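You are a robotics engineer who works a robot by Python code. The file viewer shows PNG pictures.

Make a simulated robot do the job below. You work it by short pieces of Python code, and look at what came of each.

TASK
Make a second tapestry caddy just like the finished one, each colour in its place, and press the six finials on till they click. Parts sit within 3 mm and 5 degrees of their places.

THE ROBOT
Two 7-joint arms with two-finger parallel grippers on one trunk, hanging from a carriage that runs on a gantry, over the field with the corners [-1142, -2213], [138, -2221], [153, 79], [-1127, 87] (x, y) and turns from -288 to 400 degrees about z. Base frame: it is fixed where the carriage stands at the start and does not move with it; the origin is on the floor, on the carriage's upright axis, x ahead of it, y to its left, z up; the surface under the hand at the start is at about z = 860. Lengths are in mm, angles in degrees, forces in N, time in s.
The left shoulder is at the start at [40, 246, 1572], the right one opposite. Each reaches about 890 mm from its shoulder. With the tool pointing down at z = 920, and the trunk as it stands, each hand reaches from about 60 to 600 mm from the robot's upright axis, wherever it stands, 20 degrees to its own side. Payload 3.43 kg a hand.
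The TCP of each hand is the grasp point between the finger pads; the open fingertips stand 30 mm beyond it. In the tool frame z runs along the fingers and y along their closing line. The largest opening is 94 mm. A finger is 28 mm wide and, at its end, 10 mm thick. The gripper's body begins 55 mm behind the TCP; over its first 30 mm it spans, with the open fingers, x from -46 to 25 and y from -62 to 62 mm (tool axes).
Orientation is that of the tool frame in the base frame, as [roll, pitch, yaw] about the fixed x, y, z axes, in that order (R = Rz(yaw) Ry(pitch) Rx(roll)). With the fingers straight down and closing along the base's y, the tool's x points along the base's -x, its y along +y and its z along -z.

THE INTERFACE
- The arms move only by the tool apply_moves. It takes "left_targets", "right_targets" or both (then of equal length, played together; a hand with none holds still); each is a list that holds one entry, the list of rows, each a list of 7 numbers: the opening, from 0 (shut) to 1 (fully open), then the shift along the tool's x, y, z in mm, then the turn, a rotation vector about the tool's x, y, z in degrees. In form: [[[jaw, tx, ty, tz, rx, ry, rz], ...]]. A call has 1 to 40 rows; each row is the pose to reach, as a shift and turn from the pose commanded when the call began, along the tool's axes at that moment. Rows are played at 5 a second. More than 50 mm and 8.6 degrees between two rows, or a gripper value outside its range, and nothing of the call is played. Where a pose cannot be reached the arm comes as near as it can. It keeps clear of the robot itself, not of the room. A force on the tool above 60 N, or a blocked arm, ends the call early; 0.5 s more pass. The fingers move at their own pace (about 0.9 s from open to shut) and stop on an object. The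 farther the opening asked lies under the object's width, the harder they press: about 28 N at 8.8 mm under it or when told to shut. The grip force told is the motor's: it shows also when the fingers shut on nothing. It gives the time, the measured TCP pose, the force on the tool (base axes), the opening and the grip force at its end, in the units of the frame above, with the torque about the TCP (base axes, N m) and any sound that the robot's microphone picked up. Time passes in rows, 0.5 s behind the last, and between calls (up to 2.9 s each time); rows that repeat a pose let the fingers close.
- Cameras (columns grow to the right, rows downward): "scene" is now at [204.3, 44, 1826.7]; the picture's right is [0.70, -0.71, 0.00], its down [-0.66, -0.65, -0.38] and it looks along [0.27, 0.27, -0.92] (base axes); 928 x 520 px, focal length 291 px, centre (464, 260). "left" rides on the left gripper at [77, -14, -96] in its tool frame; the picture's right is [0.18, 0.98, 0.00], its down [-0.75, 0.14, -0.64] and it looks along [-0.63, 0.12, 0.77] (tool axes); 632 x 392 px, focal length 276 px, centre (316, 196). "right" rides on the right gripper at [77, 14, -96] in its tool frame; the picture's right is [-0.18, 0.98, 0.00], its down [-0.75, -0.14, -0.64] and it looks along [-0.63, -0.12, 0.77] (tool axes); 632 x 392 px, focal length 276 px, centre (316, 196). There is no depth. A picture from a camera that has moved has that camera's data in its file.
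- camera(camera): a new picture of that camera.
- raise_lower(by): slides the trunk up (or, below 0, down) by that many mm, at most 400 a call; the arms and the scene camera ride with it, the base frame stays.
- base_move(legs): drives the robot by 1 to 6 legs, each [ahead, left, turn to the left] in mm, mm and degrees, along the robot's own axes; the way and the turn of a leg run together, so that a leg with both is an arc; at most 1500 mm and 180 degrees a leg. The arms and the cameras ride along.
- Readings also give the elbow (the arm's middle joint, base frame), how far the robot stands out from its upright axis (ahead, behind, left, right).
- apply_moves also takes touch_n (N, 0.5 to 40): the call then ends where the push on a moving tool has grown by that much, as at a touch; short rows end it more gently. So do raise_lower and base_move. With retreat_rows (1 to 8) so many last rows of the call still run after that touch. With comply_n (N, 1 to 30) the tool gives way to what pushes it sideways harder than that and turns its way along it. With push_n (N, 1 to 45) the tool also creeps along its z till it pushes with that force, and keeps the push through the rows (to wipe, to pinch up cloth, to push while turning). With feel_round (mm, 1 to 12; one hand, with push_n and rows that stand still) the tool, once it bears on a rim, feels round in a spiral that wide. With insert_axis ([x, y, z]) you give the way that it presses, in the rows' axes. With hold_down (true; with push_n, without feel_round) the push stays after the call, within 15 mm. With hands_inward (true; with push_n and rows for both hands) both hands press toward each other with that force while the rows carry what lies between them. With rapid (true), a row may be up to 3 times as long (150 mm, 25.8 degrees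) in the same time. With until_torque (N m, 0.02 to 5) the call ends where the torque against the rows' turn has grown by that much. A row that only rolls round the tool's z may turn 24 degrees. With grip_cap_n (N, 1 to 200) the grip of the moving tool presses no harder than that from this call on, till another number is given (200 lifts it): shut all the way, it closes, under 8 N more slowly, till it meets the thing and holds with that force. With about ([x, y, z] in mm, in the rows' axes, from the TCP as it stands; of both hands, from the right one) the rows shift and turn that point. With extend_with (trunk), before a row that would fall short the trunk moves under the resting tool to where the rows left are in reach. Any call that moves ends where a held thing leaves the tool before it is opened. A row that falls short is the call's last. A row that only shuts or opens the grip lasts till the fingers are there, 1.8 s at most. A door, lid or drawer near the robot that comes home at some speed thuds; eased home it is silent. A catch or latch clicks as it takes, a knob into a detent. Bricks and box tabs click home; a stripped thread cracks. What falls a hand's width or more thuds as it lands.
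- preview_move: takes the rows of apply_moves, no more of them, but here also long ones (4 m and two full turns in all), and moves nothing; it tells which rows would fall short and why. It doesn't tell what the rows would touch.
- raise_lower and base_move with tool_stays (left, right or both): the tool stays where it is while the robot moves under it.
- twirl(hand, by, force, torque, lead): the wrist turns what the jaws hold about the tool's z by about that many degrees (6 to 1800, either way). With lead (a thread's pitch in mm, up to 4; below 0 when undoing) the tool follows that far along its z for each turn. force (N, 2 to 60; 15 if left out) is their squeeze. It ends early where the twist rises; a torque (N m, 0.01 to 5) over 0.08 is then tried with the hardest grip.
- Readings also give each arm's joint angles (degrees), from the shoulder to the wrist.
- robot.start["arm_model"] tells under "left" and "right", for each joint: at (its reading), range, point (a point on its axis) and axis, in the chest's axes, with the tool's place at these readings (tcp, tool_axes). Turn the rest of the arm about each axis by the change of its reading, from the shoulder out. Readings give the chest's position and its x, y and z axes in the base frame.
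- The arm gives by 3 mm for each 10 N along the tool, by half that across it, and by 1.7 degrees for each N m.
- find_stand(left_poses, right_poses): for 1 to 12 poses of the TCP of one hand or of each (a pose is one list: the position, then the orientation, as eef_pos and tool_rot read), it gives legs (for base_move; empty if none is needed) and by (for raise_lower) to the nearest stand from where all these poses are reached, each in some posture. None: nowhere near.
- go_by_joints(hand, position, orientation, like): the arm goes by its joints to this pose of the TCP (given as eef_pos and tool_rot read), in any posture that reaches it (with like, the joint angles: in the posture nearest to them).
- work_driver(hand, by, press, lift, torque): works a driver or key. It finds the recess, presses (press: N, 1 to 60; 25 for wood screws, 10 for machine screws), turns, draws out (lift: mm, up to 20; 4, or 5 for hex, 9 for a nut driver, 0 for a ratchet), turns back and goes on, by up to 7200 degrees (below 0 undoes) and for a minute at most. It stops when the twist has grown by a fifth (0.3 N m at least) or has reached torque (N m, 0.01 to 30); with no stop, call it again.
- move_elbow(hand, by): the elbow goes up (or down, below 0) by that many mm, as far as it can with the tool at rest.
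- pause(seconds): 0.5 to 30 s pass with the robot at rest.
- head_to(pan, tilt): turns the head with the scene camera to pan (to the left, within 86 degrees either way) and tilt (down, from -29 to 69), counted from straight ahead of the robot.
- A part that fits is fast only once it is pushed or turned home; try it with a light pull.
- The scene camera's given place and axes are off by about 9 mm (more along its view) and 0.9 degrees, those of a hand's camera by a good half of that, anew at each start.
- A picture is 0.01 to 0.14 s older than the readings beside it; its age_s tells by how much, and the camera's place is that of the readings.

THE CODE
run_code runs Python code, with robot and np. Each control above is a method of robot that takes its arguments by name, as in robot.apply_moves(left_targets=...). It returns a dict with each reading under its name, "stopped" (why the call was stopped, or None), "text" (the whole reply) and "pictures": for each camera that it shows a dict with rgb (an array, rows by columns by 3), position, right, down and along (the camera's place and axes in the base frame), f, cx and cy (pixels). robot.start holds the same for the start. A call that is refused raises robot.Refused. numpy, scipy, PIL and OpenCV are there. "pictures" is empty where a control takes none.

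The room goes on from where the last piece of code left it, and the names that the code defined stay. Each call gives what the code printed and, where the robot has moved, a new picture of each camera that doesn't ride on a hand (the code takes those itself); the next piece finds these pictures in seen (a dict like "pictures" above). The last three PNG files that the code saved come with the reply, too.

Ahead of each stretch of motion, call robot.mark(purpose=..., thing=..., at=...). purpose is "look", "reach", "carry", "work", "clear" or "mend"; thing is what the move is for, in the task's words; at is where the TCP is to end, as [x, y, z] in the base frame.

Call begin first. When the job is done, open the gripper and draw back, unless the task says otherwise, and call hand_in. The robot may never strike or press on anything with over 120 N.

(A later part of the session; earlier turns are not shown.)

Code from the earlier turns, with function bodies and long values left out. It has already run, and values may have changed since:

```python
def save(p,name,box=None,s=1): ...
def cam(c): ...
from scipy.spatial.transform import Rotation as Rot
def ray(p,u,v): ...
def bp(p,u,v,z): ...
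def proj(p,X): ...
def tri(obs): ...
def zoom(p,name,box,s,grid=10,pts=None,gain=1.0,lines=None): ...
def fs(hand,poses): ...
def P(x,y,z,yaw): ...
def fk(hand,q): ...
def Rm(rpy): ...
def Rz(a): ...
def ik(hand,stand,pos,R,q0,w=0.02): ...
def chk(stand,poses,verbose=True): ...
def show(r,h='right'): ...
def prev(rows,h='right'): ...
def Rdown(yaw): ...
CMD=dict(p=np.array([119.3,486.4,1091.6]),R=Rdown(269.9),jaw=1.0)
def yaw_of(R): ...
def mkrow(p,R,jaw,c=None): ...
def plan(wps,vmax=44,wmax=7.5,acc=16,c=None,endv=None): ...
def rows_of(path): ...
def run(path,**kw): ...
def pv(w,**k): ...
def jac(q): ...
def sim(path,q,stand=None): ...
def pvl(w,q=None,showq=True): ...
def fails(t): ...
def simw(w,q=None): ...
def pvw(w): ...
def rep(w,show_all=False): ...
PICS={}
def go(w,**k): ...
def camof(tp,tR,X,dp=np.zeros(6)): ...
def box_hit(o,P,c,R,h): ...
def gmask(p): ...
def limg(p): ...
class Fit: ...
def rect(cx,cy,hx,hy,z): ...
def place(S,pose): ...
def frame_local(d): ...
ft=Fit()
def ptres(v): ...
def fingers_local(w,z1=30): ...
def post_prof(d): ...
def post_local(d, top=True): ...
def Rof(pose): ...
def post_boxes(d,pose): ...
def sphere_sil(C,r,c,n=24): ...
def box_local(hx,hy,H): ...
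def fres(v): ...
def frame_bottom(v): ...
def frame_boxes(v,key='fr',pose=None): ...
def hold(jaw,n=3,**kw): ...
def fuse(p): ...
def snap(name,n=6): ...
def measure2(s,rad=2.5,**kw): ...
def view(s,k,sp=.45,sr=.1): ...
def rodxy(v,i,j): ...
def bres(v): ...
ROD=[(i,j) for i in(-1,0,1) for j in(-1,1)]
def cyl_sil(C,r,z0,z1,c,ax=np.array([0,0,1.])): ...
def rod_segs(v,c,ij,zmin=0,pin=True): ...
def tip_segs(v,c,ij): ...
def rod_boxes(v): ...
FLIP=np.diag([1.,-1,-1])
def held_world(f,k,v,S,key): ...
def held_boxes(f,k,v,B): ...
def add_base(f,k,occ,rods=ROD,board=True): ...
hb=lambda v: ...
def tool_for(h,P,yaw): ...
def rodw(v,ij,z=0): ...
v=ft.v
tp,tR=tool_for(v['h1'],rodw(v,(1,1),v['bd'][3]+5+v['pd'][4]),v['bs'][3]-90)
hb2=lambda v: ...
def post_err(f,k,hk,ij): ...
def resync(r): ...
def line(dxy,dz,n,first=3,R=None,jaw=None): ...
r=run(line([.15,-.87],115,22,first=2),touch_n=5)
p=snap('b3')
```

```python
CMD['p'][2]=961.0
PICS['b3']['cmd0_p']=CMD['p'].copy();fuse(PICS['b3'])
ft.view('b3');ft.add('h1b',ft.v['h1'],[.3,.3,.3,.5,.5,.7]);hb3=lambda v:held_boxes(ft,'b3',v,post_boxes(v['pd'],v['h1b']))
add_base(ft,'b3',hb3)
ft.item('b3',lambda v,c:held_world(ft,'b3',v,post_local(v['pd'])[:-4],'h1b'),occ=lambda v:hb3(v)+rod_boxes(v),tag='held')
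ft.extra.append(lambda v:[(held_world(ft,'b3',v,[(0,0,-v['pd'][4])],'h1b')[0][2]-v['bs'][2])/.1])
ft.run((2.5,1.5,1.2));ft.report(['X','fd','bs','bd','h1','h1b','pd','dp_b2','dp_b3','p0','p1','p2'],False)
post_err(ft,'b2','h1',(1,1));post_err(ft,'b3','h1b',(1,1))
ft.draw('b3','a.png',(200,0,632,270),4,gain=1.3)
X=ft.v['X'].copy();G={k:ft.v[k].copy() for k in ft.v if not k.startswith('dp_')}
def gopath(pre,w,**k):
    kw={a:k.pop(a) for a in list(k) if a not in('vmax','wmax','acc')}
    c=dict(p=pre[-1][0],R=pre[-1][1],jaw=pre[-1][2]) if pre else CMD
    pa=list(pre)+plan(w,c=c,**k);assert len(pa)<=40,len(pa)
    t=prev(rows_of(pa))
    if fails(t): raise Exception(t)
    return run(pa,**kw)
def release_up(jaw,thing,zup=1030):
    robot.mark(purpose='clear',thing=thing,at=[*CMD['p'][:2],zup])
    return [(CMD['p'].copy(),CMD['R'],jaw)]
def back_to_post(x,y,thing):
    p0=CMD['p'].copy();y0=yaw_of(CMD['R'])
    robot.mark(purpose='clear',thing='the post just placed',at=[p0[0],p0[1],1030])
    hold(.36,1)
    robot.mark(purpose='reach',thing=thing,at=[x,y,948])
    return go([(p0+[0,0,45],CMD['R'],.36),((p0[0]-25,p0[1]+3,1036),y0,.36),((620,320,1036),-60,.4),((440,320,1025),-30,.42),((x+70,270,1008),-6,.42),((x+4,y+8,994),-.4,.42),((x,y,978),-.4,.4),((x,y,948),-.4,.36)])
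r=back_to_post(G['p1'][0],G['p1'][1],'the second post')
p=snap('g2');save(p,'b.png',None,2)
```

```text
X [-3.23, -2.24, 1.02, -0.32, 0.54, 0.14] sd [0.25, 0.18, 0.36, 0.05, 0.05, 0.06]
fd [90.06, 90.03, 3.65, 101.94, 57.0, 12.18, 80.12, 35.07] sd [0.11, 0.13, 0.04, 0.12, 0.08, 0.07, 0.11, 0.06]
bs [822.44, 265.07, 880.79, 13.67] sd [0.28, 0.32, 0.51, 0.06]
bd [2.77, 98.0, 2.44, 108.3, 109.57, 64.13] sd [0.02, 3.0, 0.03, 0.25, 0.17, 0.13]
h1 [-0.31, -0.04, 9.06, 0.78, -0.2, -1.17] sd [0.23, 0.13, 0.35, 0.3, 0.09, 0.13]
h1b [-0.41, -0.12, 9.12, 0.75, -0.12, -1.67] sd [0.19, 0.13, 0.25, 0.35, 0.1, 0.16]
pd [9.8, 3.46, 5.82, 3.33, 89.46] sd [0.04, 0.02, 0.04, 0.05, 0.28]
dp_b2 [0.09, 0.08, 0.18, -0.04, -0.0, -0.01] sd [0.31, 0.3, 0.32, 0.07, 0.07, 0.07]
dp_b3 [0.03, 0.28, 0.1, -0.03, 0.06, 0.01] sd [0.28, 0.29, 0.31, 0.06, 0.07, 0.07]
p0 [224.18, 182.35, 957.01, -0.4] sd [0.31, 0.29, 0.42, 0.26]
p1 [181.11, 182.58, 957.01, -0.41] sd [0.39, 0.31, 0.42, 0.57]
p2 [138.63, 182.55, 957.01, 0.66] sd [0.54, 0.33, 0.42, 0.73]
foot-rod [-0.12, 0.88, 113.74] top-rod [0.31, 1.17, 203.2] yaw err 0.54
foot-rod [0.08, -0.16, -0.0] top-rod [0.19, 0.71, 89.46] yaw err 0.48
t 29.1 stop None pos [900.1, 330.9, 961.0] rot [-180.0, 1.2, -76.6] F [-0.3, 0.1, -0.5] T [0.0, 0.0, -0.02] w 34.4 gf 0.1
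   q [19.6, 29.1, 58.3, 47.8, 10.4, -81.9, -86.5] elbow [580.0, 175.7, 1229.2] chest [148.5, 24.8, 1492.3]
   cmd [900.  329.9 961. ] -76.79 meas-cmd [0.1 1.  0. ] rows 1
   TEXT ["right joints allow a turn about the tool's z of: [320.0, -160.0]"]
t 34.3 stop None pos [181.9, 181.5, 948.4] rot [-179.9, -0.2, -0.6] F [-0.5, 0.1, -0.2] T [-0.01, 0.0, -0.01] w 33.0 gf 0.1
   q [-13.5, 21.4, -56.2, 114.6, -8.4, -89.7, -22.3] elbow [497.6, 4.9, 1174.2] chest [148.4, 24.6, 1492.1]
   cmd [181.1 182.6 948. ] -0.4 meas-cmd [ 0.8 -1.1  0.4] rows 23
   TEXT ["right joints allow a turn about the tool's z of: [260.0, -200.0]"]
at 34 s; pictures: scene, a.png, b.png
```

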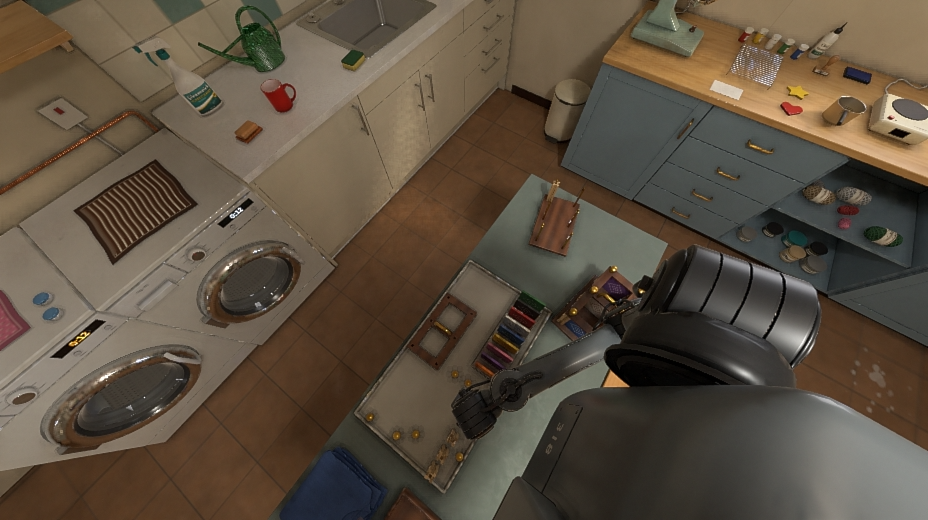

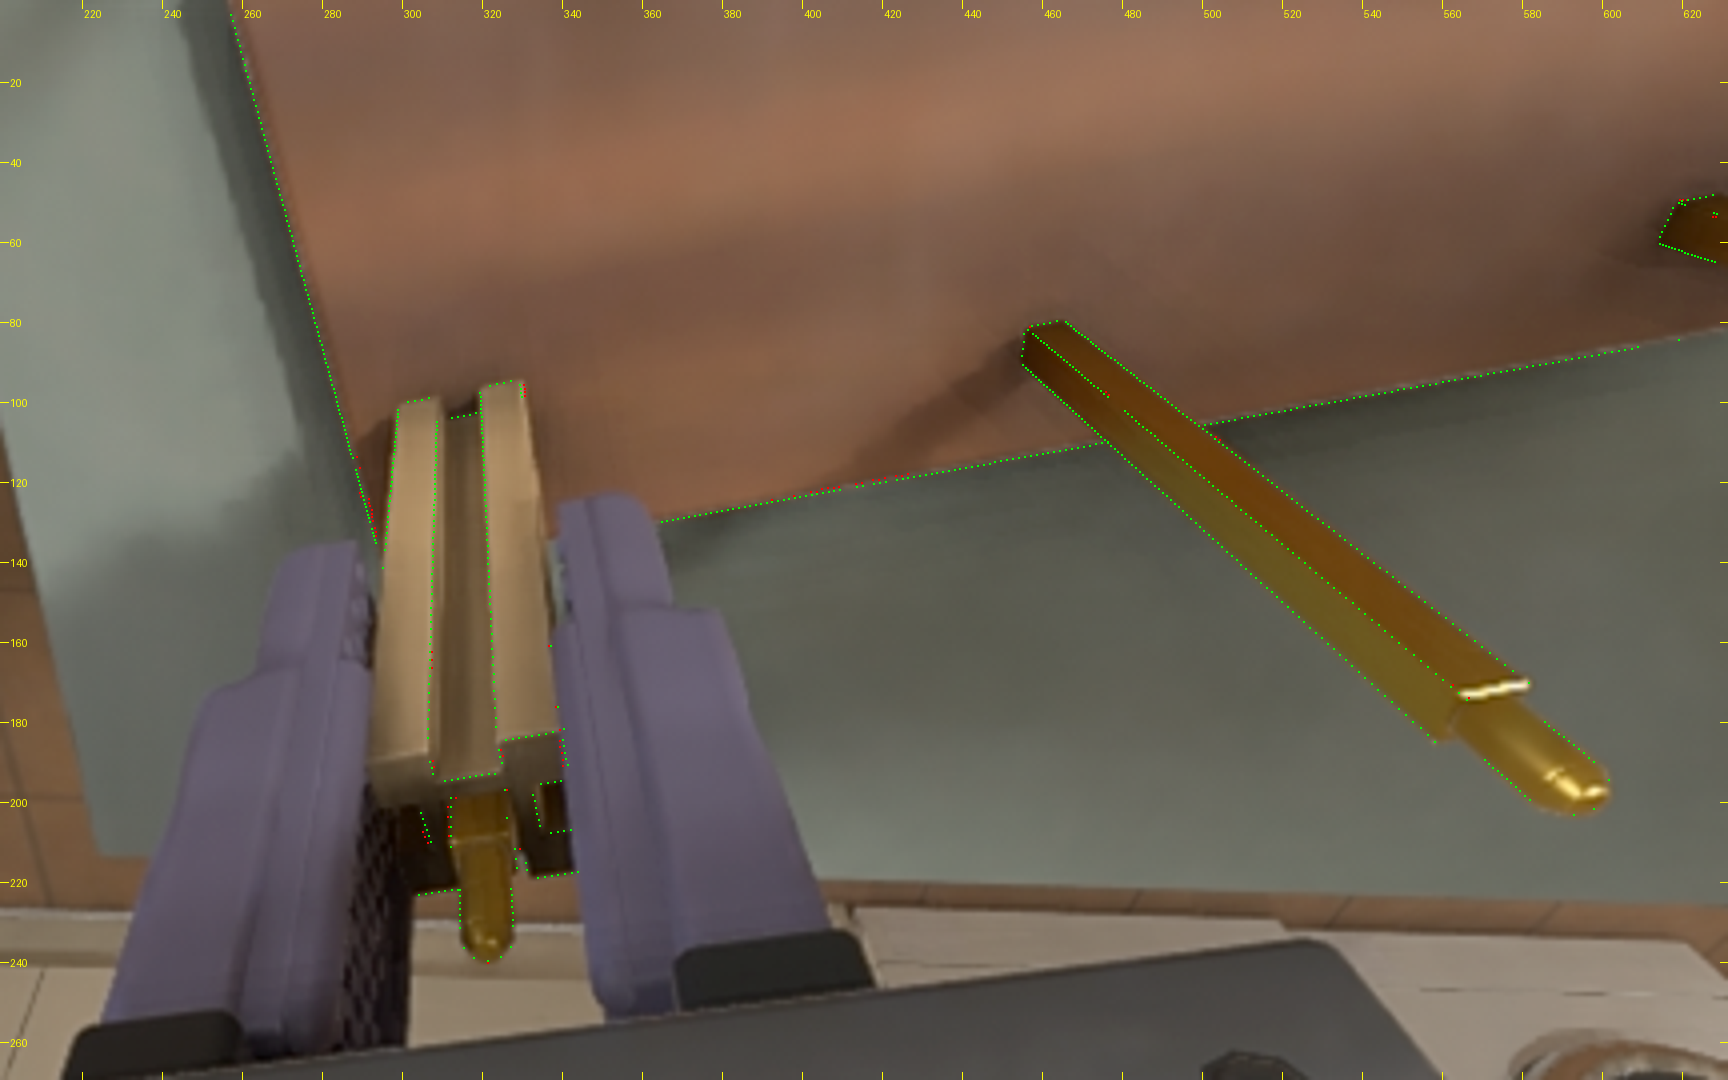

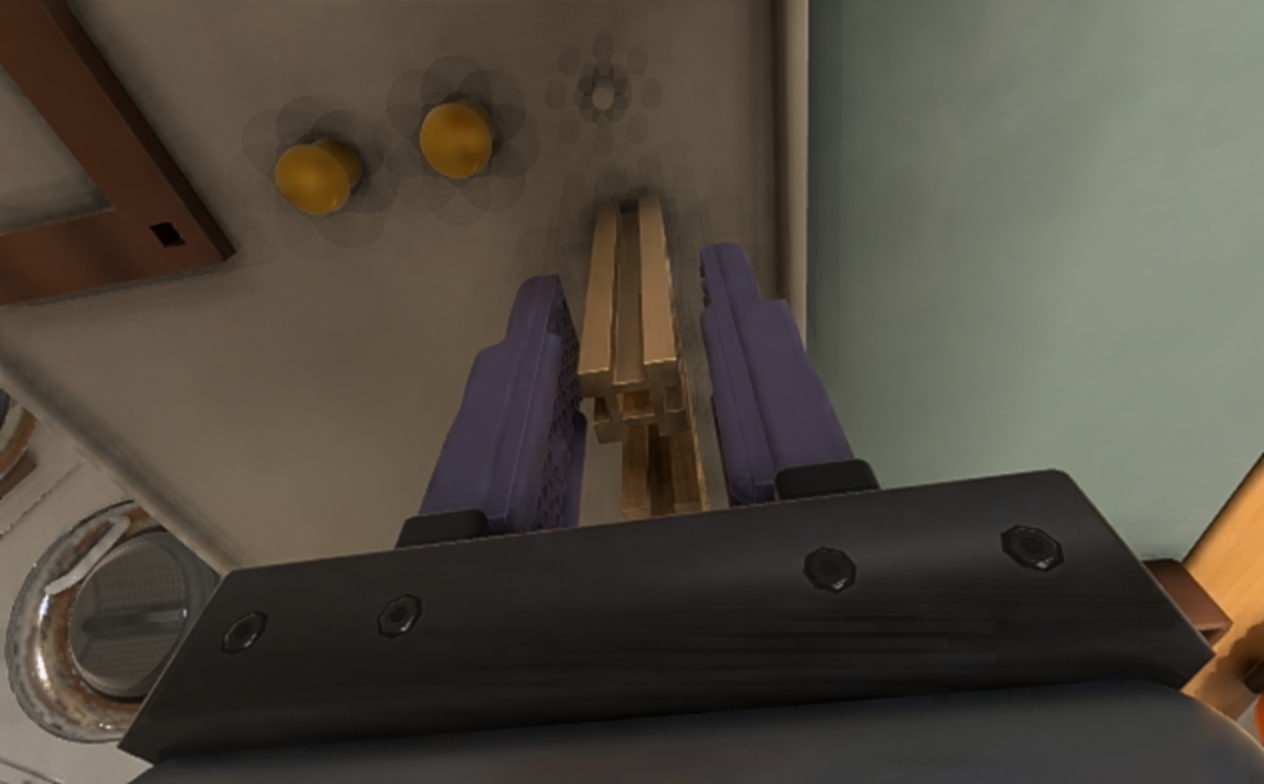

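```python
def newfit(*views):
    f=Fit()
    for n in ('X','fd','bd','pd','fth','fin'): f.add(n,G[n],0)
    for k in views: f.view(k)
    return f
def fit_tray_post(k,xy,nxt=True):
    f=newfit(k);f.add('fr',G['fr'],[.2,.2,.2,.05])
    f.add('p',[*xy,957,-.4],[2,2,.15,.6]);f.add('n',[xy[0]-43,xy[1]+.3,957,-.4],[2,2,.15,.6])
    oc=lambda v:post_boxes(v['pd'],v['p'])+post_boxes(v['pd'],v['n'])
    f.item(k,lambda v,c:place(post_local(v['pd']),v['p']),occ=oc,tag='p')
    if nxt: f.item(k,lambda v,c:place(post_local(v['pd']),v['n']),occ=oc,tag='n')
    f.item(k,lambda v,c:place(frame_local(v['fd']),v['fr']),tag='frame')
    f.run((3,2,1.5,1.2));f.report(['p','n','dp_'+k])
    tp,tR=f.tool(k);d=f.v['p'][:3]-tp;print('post - tcp',np.round(d,2).tolist(),'tcp-cmd',np.round(tp-CMD['p'],2).tolist());return f,d
f,d=fit_tray_post('g2',G['p1'][:2]);f.draw('g2','a.png',(240,80,400,270),6)
f0,d0=fit_tray_post('g0',G['p0'][:2])
```

```text
p [181.34, 182.71, 957.02, -0.59] sd [0.3, 0.28, 0.14, 0.29]
n [138.65, 182.92, 956.98, -0.52] sd [0.43, 0.3, 0.15, 0.57]
dp_g2 [-0.49, -0.38, -0.1, -0.01, -0.02, 0.11] sd [0.27, 0.29, 0.24, 0.06, 0.07, 0.07]
[('g2', 'p', 278, 0.2), ('g2', 'n', 63, 0.15), ('g2', 'frame', 457, 0.09)]
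post - tcp [0.94, 0.65, 9.02] tcp-cmd [-0.71, -0.52, -0.01]
p [224.4, 182.41, 957.01, -0.39] sd [0.3, 0.23, 0.14, 0.27]
n [181.24, 182.74, 956.99, -0.67] sd [0.41, 0.24, 0.15, 0.41]
dp_g0 [-0.55, -0.18, 0.18, -0.06, 0.04, 0.1] sd [0.26, 0.23, 0.21, 0.05, 0.06, 0.06]
[('g0', 'p', 294, 0.22), ('g0', 'n', 108, 0.15), ('g0', 'frame', 569, 0.11)]
post - tcp [1.42, -0.33, 9.2] tcp-cmd [41.87, 0.16, -0.19]
at 34 s; pictures: a.png
```

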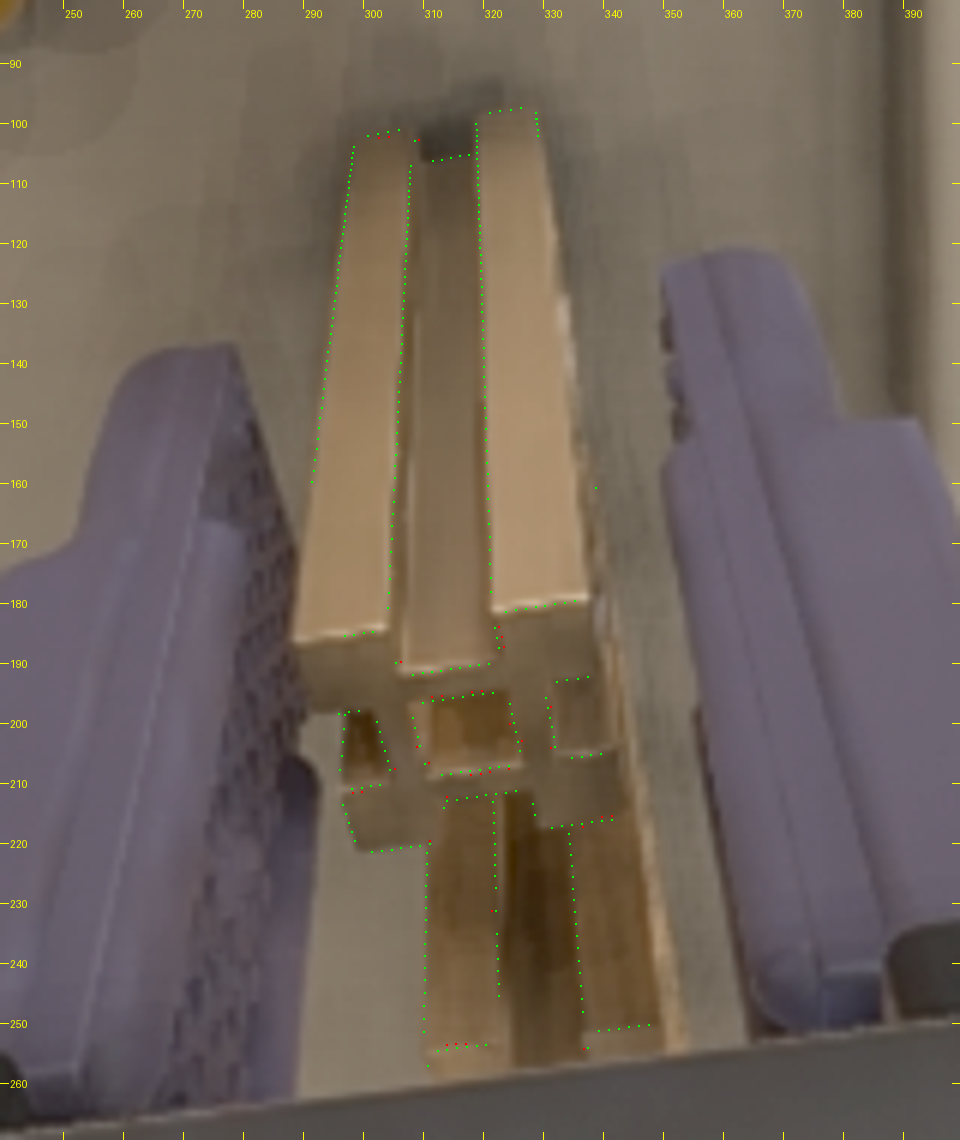

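```python
PLACED=[(1,1)]
def placed_boxes(v,key='bs'):
    B=[]
    for ij in PLACED: B+=post_boxes(v['pd'],np.r_[rodw(v,ij,v['pd'][4]),v['bs'][3]])
    return B
def fit_held_post(k,h0,sig=(.7,.3,.3,.25,.3,1.)):
    f=newfit(k);f.add('h',h0,sig);f.sg['dp_'+k][:]=0
    f.item(k,lambda v,c:held_world(f,k,v,post_local(v['pd']),'h'),occ=lambda v:held_boxes(f,k,v,post_boxes(v['pd'],v['h'])),tag='held')
    f.run((2.5,1.5,1.2));f.report(['h']);return f.v['h'].copy()
def fit_over_rod(k,h0,ij):
    f=newfit(k);f.add('h',h0,[.7,.3,.2,.25,.3,1.]);f.add('bs',G['bs'],[.4,.4,.1,.1])
    hb=lambda v:held_boxes(f,k,v,post_boxes(v['pd'],v['h']))+placed_boxes(v)
    add_base(f,k,hb,rods=[r for r in ROD if r not in PLACED])
    if PLACED:
        f.item(k,lambda v,c:np.concatenate([rod_segs(v,c,r,zmin=91) for r in PLACED]),occ=lambda v:rod_boxes(v)+hb(v),tag='stubs');f.items[-1]['end']=.8
        f.item(k,lambda v,c:np.concatenate([tip_segs(v,c,r) for r in PLACED]),occ=hb,tag='tips2');f.items[-1]['end']=0
    f.item(k,lambda v,c:held_world(f,k,v,post_local(v['pd']),'h'),occ=hb,tag='held')
    f.run((2.5,1.5,1.2));f.report(['h','bs','dp_'+k]);B=post_err(f,k,'h',ij);return f,B
def grip_post(d,k):
    p1=CMD['p']+[d[0],d[1],0]
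    r=run([(p1,CMD['R'],CMD['jaw']),(p1,CMD['R'],0)] if np.hypot(*d[:2])>.5 else [(CMD['p'].copy(),CMD['R'],0)])
    snap(k);h=fit_held_post(k,[0,0,d[2],0,0,0]);return h
def carry_post(h,ij,thing):
    h=h.copy();h[3]=0
    tp,tR=tool_for(h,rodw(G,ij,G['bd'][3]+5+G['pd'][4]),G['bs'][3]-90)
    robot.mark(purpose='carry',thing=thing,at=list(tp-[0,0,113]))
    x,y,_=CMD['p'];far=tp[0]>800
    w=[((x,y+2,978),-.5,0),((x+25,258,1000),-3,0),((max(x+140,260),315,1015),-12,0),((480,330,1052),-40,0),((620,(330+tp[1])/2,1080),-65,0)]
    if far: w+=[(((620+tp[0])/2,(330+3*tp[1])/4,1085),-74,0)]
    w+=[(tp+[-18,0,7],tR,0),(tp,tR,0)]
    return go(w)
h=grip_post(d,'g2b')
r=carry_post(h,(1,-1),'the second post')
p=snap('c2');f,B=fit_over_rod('c2',h,(1,-1));f.draw('c2','a.png',(200,0,632,270),4,gain=1.3)
```

```text
t 35.2 stop None pos [182.6, 183.6, 948.2] rot [-179.9, -0.2, -0.6] F [0.3, -0.7, -0.6] T [0.02, 0.02, -0.03] w 23.0 gf 27.9
   q [-13.6, 21.4, -56.0, 114.7, -8.5, -89.6, -22.5] elbow [494.2, 4.3, 1170.8] chest [148.3, 24.6, 1492.1]
   cmd [182.1 183.2 948. ] -0.4 meas-cmd [0.5 0.4 0.2] rows 2
   TEXT ["right joints allow a turn about the tool's z of: [260.0, -200.0]"]
h [-0.31, -0.25, 9.05, -0.08, 0.12, 0.09] sd [0.21, 0.07, 0.24, 0.22, 0.08, 0.12]
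[('g2b', 'held', 256, 0.25)]
t 40.3 stop None pos [921.0, 243.0, 1074.6] rot [179.9, -0.2, -76.2] F [-0.6, -0.3, 0.9] T [-0.03, -0.01, 0.0] w 23.0 gf 28.0
   q [9.8, 28.9, 65.4, 72.5, 10.4, -103.2, -92.6] elbow [586.1, 125.5, 1217.3] chest [148.3, 24.6, 1492.0]
   cmd [ 920.9  242.3 1074.5] -76.33 meas-cmd [0.1 0.7 0.1] rows 23
   TEXT ["right joints allow a turn about the tool's z of: [70.0, -150.0]"]
h [-0.21, -0.3, 8.97, -0.13, -0.29, 0.09] sd [0.16, 0.06, 0.18, 0.22, 0.08, 0.11]
bs [822.29, 265.1, 880.75, 13.7] sd [0.31, 0.31, 0.1, 0.07]
dp_c2 [0.18, -0.04, 0.77, -0.02, 0.11, -0.04] sd [0.31, 0.32, 0.23, 0.05, 0.06, 0.07]
[('c2', 'board', 298, 0.26), ('c2', 'rods', 571, 0.1), ('c2', 'tips', 17, 0.19), ('c2', 'stubs', 0, None), ('c2', 'tips2', 0, None), ('c2', 'held', 255, 0.2)]
foot-rod [-0.8, -0.13, 114.45] top-rod [0.02, 0.17, 203.91] yaw err -0.09
at 40 s; pictures: scene, a.png
```

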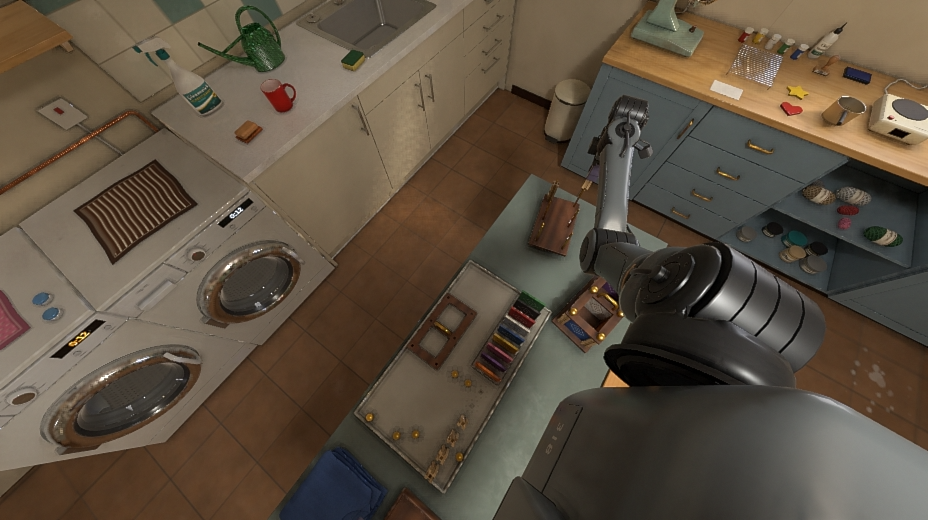

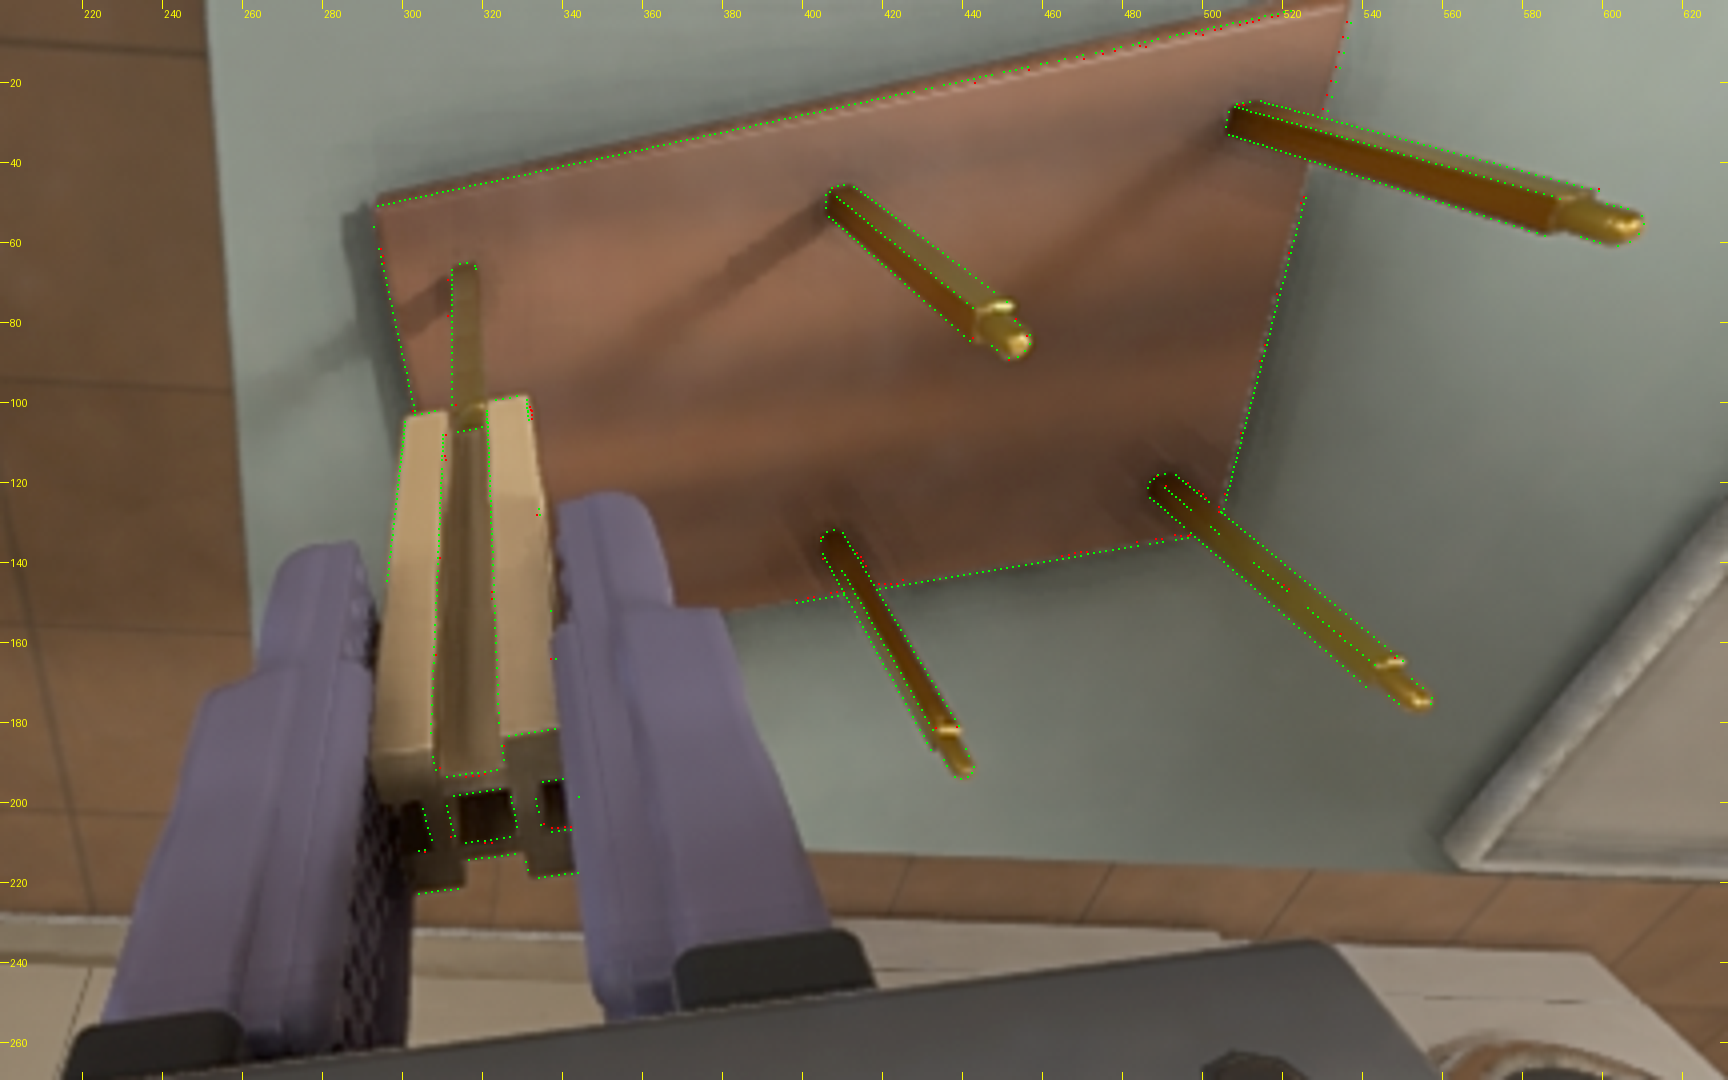

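```python
def insert_post(f,k,B,ij,extra=0.2):
    ax=B[1]-B[0];ax/=np.linalg.norm(ax);rv=np.cross(ax,[0,0,1.]);Rd=Rot.from_rotvec(rv).as_matrix()
    tp,_=f.tool(k);foot=B[0]+rodw(f.v,ij);nf=tp+Rd@(foot-tp)
    d=rodw(f.v,ij)-nf;dz=-d[2]+extra
    print('corr',np.round(d,2),np.round(np.degrees(rv),2))
    path=line(d[:2],dz,22,first=2,R=Rd@CMD['R']);p0=CMD['p'].copy()
    r=run(path,touch_n=5)
    if r['stopped']:
        CMD['p'][2]=r['right_eef_pos'][2];print('STOPPED at',r['right_eef_pos'][2],'of',path[-1][0][2])
    return r
r=insert_post(f,'c2',B,(1,-1))
p=snap('c2b');zoom(p,'a.png',(200,40,450,270),4,gain=1.3)
```

```text
corr [   0.1   -0.1 -114.5] [ 0.2 -0.5  0. ]
t 45.2 stop None pos [921.5, 243.6, 961.9] rot [-179.8, 0.1, -76.1] F [-1.0, -0.1, 3.0] T [0.0, 0.09, 0.03] w 23.0 gf 28.2
   q [11.8, 28.4, 67.9, 54.1, 7.6, -84.4, -92.0] elbow [582.8, 134.6, 1215.2] chest [148.4, 24.6, 1492.1]
   cmd [920.9 242.2 959.9] -76.33 meas-cmd [0.6 1.4 2. ] rows 23
   TEXT ["right joints allow a turn about the tool's z of: [360.0, -220.0]"]
at 45 s; pictures: scene, a.png
```

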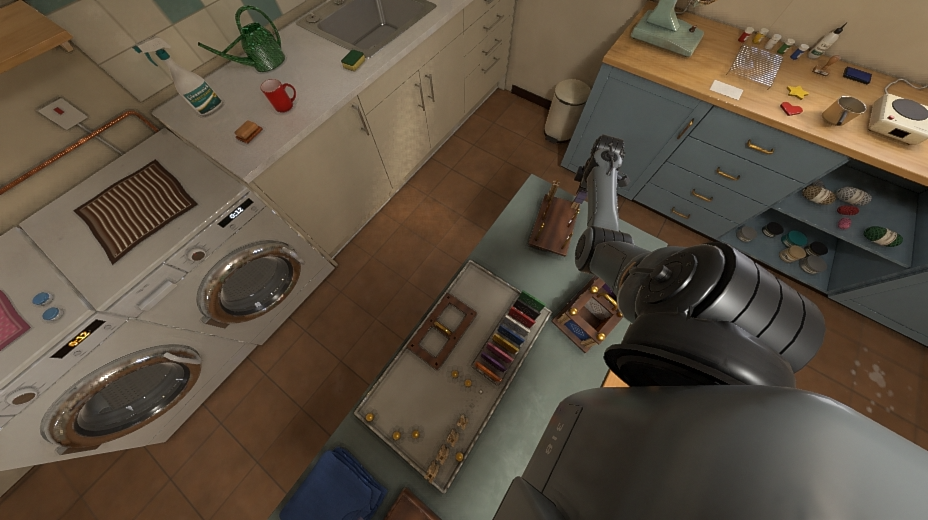

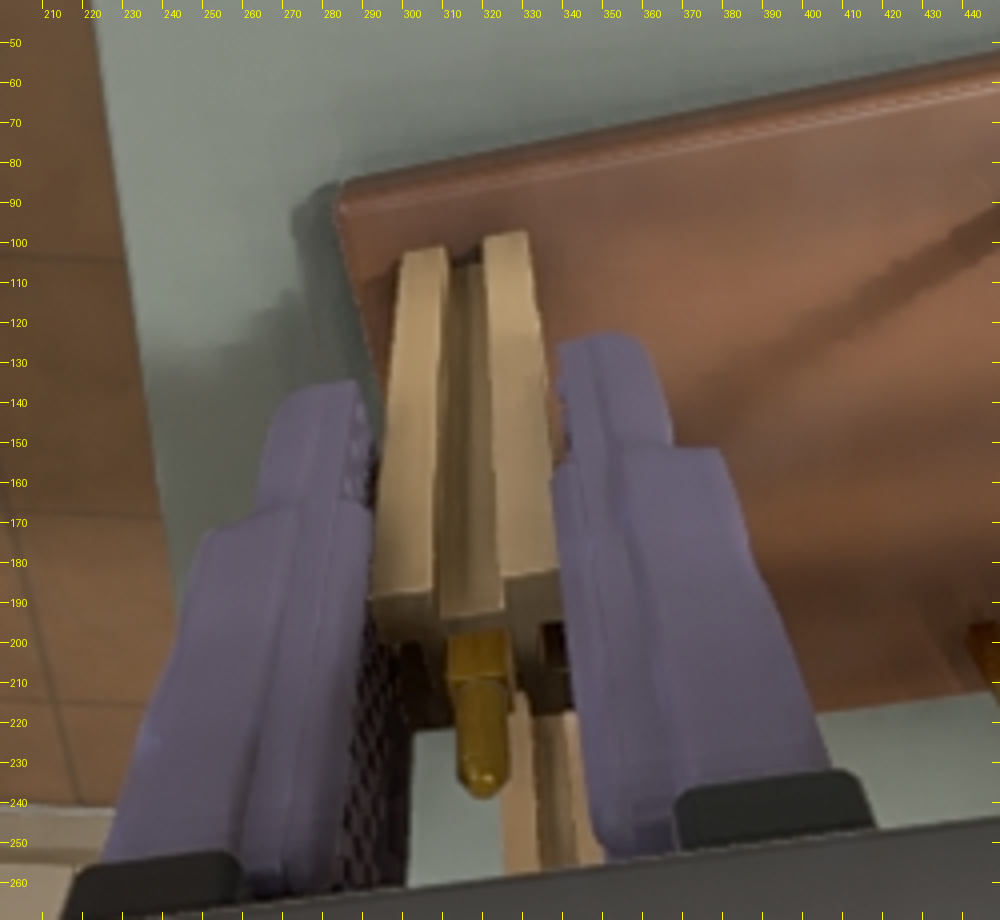

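```python
PLACED.append((1,-1))
def fetch_post(xy,ij,n,name,nxt=True):
    back_to_post(xy[0]+.8,xy[1]+.4,name)
    snap(f'g{n}');f,d=fit_tray_post(f'g{n}',xy,nxt);nx=f.v['n'][:2].copy()
    assert np.hypot(*d[:2])<3,d
    d[0]+=.2
    h=grip_post(d,f'g{n}b');assert 22<PICS[f'g{n}b']['w']<24
    carry_post(h,ij,name)
    snap(f'c{n}');f,B=fit_over_rod(f'c{n}',h,ij);f.draw(f'c{n}','a.png',(0,0,632,270),3,gain=1.3)
    return f,B,nx
f,B,nx=fetch_post((138.6,182.9),(0,1),3,'the third post')
```

```text
t 46.0 stop None pos [921.8, 242.0, 960.9] rot [-179.8, 0.1, -76.1] F [-0.6, 0.0, -0.4] T [-0.03, -0.06, -0.01] w 34.2 gf 0.0
   q [11.8, 28.5, 67.9, 53.8, 7.6, -84.2, -92.0] elbow [582.8, 134.6, 1215.2] chest [148.3, 24.6, 1492.0]
   cmd [920.9 242.2 959.9] -76.33 meas-cmd [ 0.9 -0.2  1. ] rows 1
   TEXT ["right joints allow a turn about the tool's z of: [360.0, -220.0]"]
t 51.5 stop None pos [139.5, 183.4, 948.3] rot [-179.9, -0.2, -0.4] F [-0.5, 0.7, -0.3] T [0.0, 0.02, 0.04] w 34.2 gf 0.0
   q [-8.8, 16.6, -61.7, 110.1, -7.8, -91.4, -18.8] elbow [466.9, 29.3, 1160.1] chest [148.3, 24.6, 1491.6]
   cmd [139.4 183.3 948. ] -0.4 meas-cmd [0.1 0.1 0.3] rows 25
   TEXT ["right joints allow a turn about the tool's z of: [250.0, -200.0]"]
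p [138.45, 183.45, 956.97, -0.67] sd [0.32, 0.29, 0.14, 0.29]
n [96.21, 183.67, 956.98, -0.42] sd [0.47, 0.33, 0.15, 0.58]
dp_g3 [-0.1, -0.69, -0.27, -0.04, 0.0, -0.0] sd [0.27, 0.3, 0.25, 0.06, 0.08, 0.08]
[('g3', 'p', 282, 0.18), ('g3', 'n', 50, 0.2), ('g3', 'frame', 312, 0.05)]
post - tcp [-0.73, 0.72, 9.38] tcp-cmd [-0.22, -0.57, -0.41]
t 52.3 stop None pos [138.8, 185.4, 949.4] rot [-179.9, -0.2, -0.4] F [0.5, -0.1, 0.2] T [0.04, -0.02, 0.02] w 23.2 gf 27.5
   q [-8.8, 16.5, -61.5, 110.0, -7.9, -91.4, -18.9] elbow [466.8, 29.7, 1162.0] chest [148.3, 24.6, 1491.6]
   cmd [138.9 184.  948. ] -0.4 meas-cmd [-0.1  1.4  1.4] rows 2
   TEXT ["right joints allow a turn about the tool's z of: [250.0, -200.0]"]
h [-0.19, -0.28, 9.29, -0.09, -0.31, 0.17] sd [0.21, 0.06, 0.24, 0.22, 0.08, 0.12]
[('g3b', 'held', 259, 0.23)]
t 57.1 stop None pos [813.1, 309.4, 1074.4] rot [-179.7, -0.1, -76.5] F [-0.2, 0.5, -0.1] T [0.0, -0.02, -0.01] w 23.2 gf 27.8
   q [6.7, 16.8, 53.6, 90.8, 13.4, -108.6, -81.6] elbow [516.6, 118.5, 1178.4] chest [148.3, 24.6, 1491.9]
   cmd [ 812.2  308.7 1074.3] -76.33 meas-cmd [0.9 0.7 0.1] rows 21
   TEXT ["right joints allow a turn about the tool's z of: [40.0, -140.0]"]
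h [-0.25, -0.27, 9.23, -0.04, -0.28, 0.1] sd [0.16, 0.06, 0.18, 0.21, 0.08, 0.11]
bs [822.19, 265.03, 880.77, 13.59] sd [0.32, 0.31, 0.1, 0.08]
dp_c3 [0.31, 0.05, 0.46, -0.04, -0.06, 0.09] sd [0.33, 0.32, 0.24, 0.07, 0.07, 0.08]
[('c3', 'board', 216, 0.3), ('c3', 'rods', 134, 0.11), ('c3', 'tips', 5, 0.13), ('c3', 'stubs', 9, 0.27), ('c3', 'tips2', 5, 0.25), ('c3', 'held', 262, 0.18)]
foot-rod [0.91, 0.67, 113.64] top-rod [0.79, 0.74, 203.1] yaw err 0.02
at 57 s; pictures: scene, a.png
```

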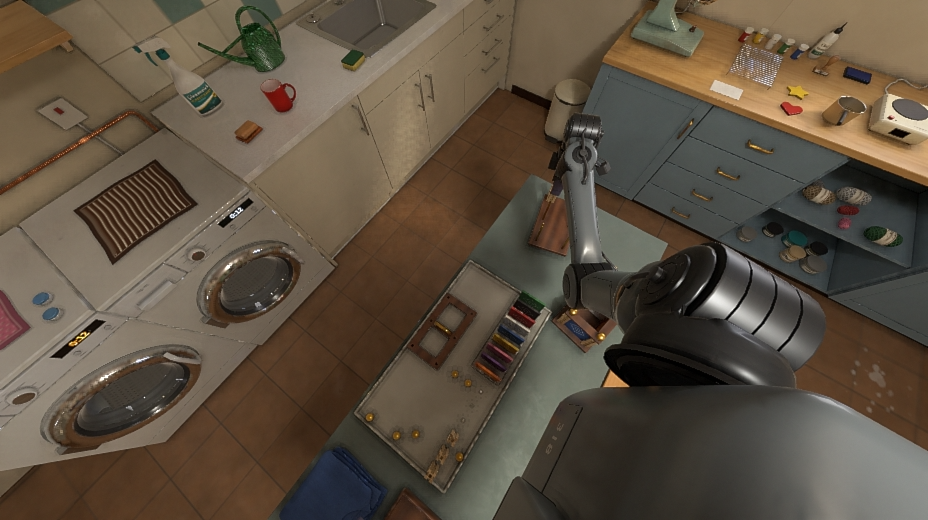

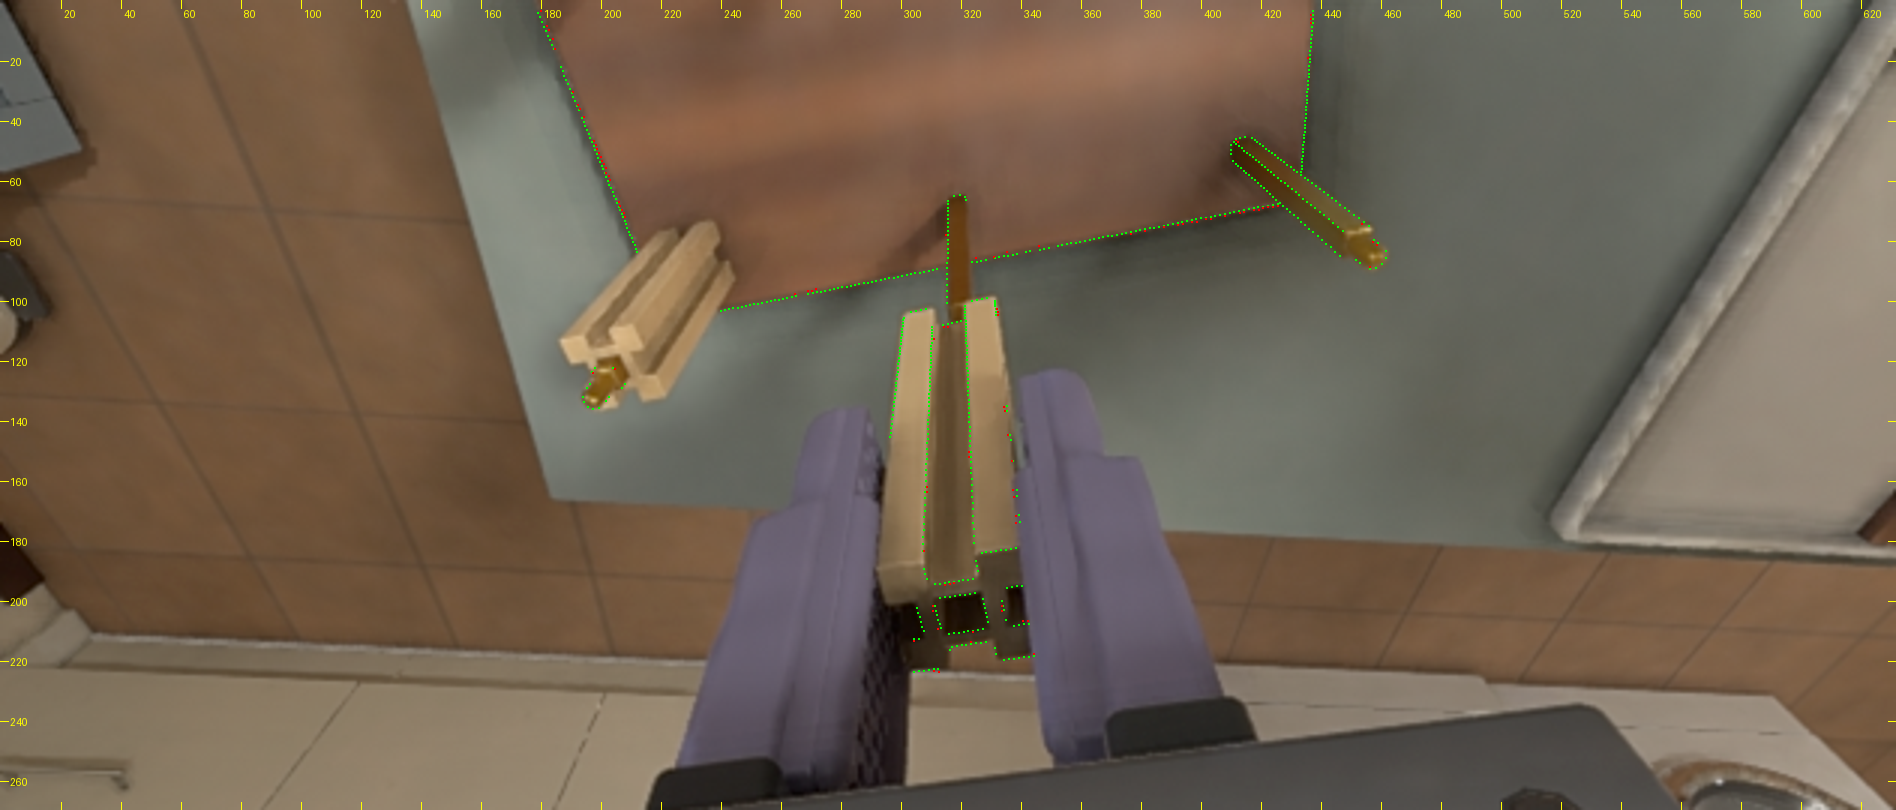

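```python
BIAS=np.array([.6,.5,.3])
_tf=tool_for
def tool_for(h,P,yaw):
    tp,tR=_tf(h,P,yaw);return tp-BIAS,tR
def seated(r): return r['right_eef_pos'][2]<963.5
r=insert_post(f,'c3',B,(0,1));snap('c3b');zoom(PICS['c3b'],'b.png',(200,40,450,270),3,gain=1.3)
assert seated(r)
PLACED.append((0,1))
f,B,nx=fetch_post((95.8,183.5),(0,-1),4,'the fourth post')
```

```text
corr [  -0.8   -0.7 -113.6] [ 0.   0.1 -0. ]
t 62.0 stop None pos [812.3, 308.4, 962.3] rot [-179.7, -0.1, -76.5] F [0.5, 0.3, 1.0] T [0.02, 0.0, 0.01] w 23.2 gf 28.0
   q [8.3, 13.5, 56.4, 75.5, 11.4, -91.1, -82.4] elbow [499.1, 128.9, 1174.6] chest [148.4, 24.6, 1491.9]
   cmd [811.4 307.9 960.4] -76.33 meas-cmd [0.9 0.5 1.9] rows 23
   TEXT ["right joints allow a turn about the tool's z of: [360.0, -220.0]"]
t 62.7 stop None pos [812.1, 308.4, 962.1] rot [-179.7, -0.1, -76.5] F [0.5, 0.4, 0.1] T [0.0, 0.0, -0.02] w 34.5 gf 0.0
   q [8.3, 13.4, 56.4, 75.6, 11.4, -91.1, -82.5] elbow [499.1, 128.9, 1174.6] chest [148.3, 24.6, 1491.9]
   cmd [811.4 307.9 960.4] -76.33 meas-cmd [0.7 0.5 1.7] rows 1
   TEXT ["right joints allow a turn about the tool's z of: [360.0, -220.0]"]
t 67.9 stop None pos [97.6, 183.8, 948.9] rot [179.9, 0.1, -0.4] F [0.3, 0.1, -0.6] T [0.01, 0.0, 0.02] w 33.6 gf 0.1
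   q [-5.5, 10.9, -65.2, 104.6, -7.9, -92.4, -16.0] elbow [427.8, 46.6, 1154.6] chest [148.3, 24.6, 1491.8]
   cmd [ 96.6 183.9 948. ] -0.4 meas-cmd [ 1.  -0.1  0.9] rows 23
   TEXT ["right joints allow a turn about the tool's z of: [250.0, -210.0]"]
p [95.54, 183.77, 957.03, -0.54] sd [0.47, 0.43, 0.14, 0.3]
n [52.92, 183.99, 956.98, -0.47] sd [0.59, 0.45, 0.15, 0.56]
dp_g4 [0.01, -0.02, -0.09, 0.03, 0.04, 0.01] sd [0.43, 0.43, 0.26, 0.07, 0.08, 0.1]
[('g4', 'p', 282, 0.19), ('g4', 'n', 60, 0.36), ('g4', 'frame', 0, None)]
post - tcp [-1.26, 0.11, 8.56] tcp-cmd [0.2, -0.24, 0.47]
t 69.0 stop None pos [95.3, 182.7, 949.3] rot [-180.0, 0.2, -0.4] F [-0.7, 0.7, -0.2] T [0.03, 0.04, 0.01] w 22.9 gf 28.6
   q [-5.4, 10.7, -65.3, 104.4, -7.9, -92.3, -16.0] elbow [431.0, 43.6, 1152.1] chest [148.2, 24.6, 1491.8]
   cmd [ 95.5 184.  948. ] -0.4 meas-cmd [-0.2 -1.3  1.3] rows 2
   TEXT ["right joints allow a turn about the tool's z of: [250.0, -210.0]"]
h [-0.01, 0.29, 8.8, -0.09, -0.43, -0.99] sd [0.23, 0.08, 0.27, 0.23, 0.09, 0.13]
[('g4b', 'held', 212, 0.31)]
t 74.0 stop None pos [833.7, 221.3, 1074.1] rot [-179.7, 1.2, -76.1] F [0.0, 0.0, -0.6] T [0.01, 0.02, -0.04] w 23.0 gf 28.1
   q [2.6, 14.5, 65.8, 95.4, 14.1, -109.7, -93.7] elbow [506.7, 90.5, 1173.8] chest [148.3, 24.5, 1492.2]
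   cmd [ 832.2  220.9 1074.5] -76.33 meas-cmd [ 1.5  0.4 -0.4] rows 23
   TEXT ["right joints allow a turn about the tool's z of: [50.0, -120.0]"]
h [-0.08, 0.17, 8.85, -0.21, -0.55, -0.27] sd [0.17, 0.07, 0.19, 0.23, 0.09, 0.12]
bs [823.13, 265.04, 880.74, 13.71] sd [0.31, 0.31, 0.1, 0.08]
dp_c4 [-0.88, 0.03, 1.03, 0.07, 0.17, -0.01] sd [0.32, 0.32, 0.29, 0.07, 0.07, 0.08]
[('c4', 'board', 274, 0.3), ('c4', 'rods', 246, 0.09), ('c4', 'tips', 8, 0.45), ('c4', 'stubs', 9, 0.19), ('c4', 'tips2', 3, 0.66), ('c4', 'held', 214, 0.26)]
foot-rod [-2.55, 1.21, 114.11] top-rod [-1.62, -0.18, 203.56] yaw err -0.02
at 74 s; pictures: scene, b.png, a.png
```

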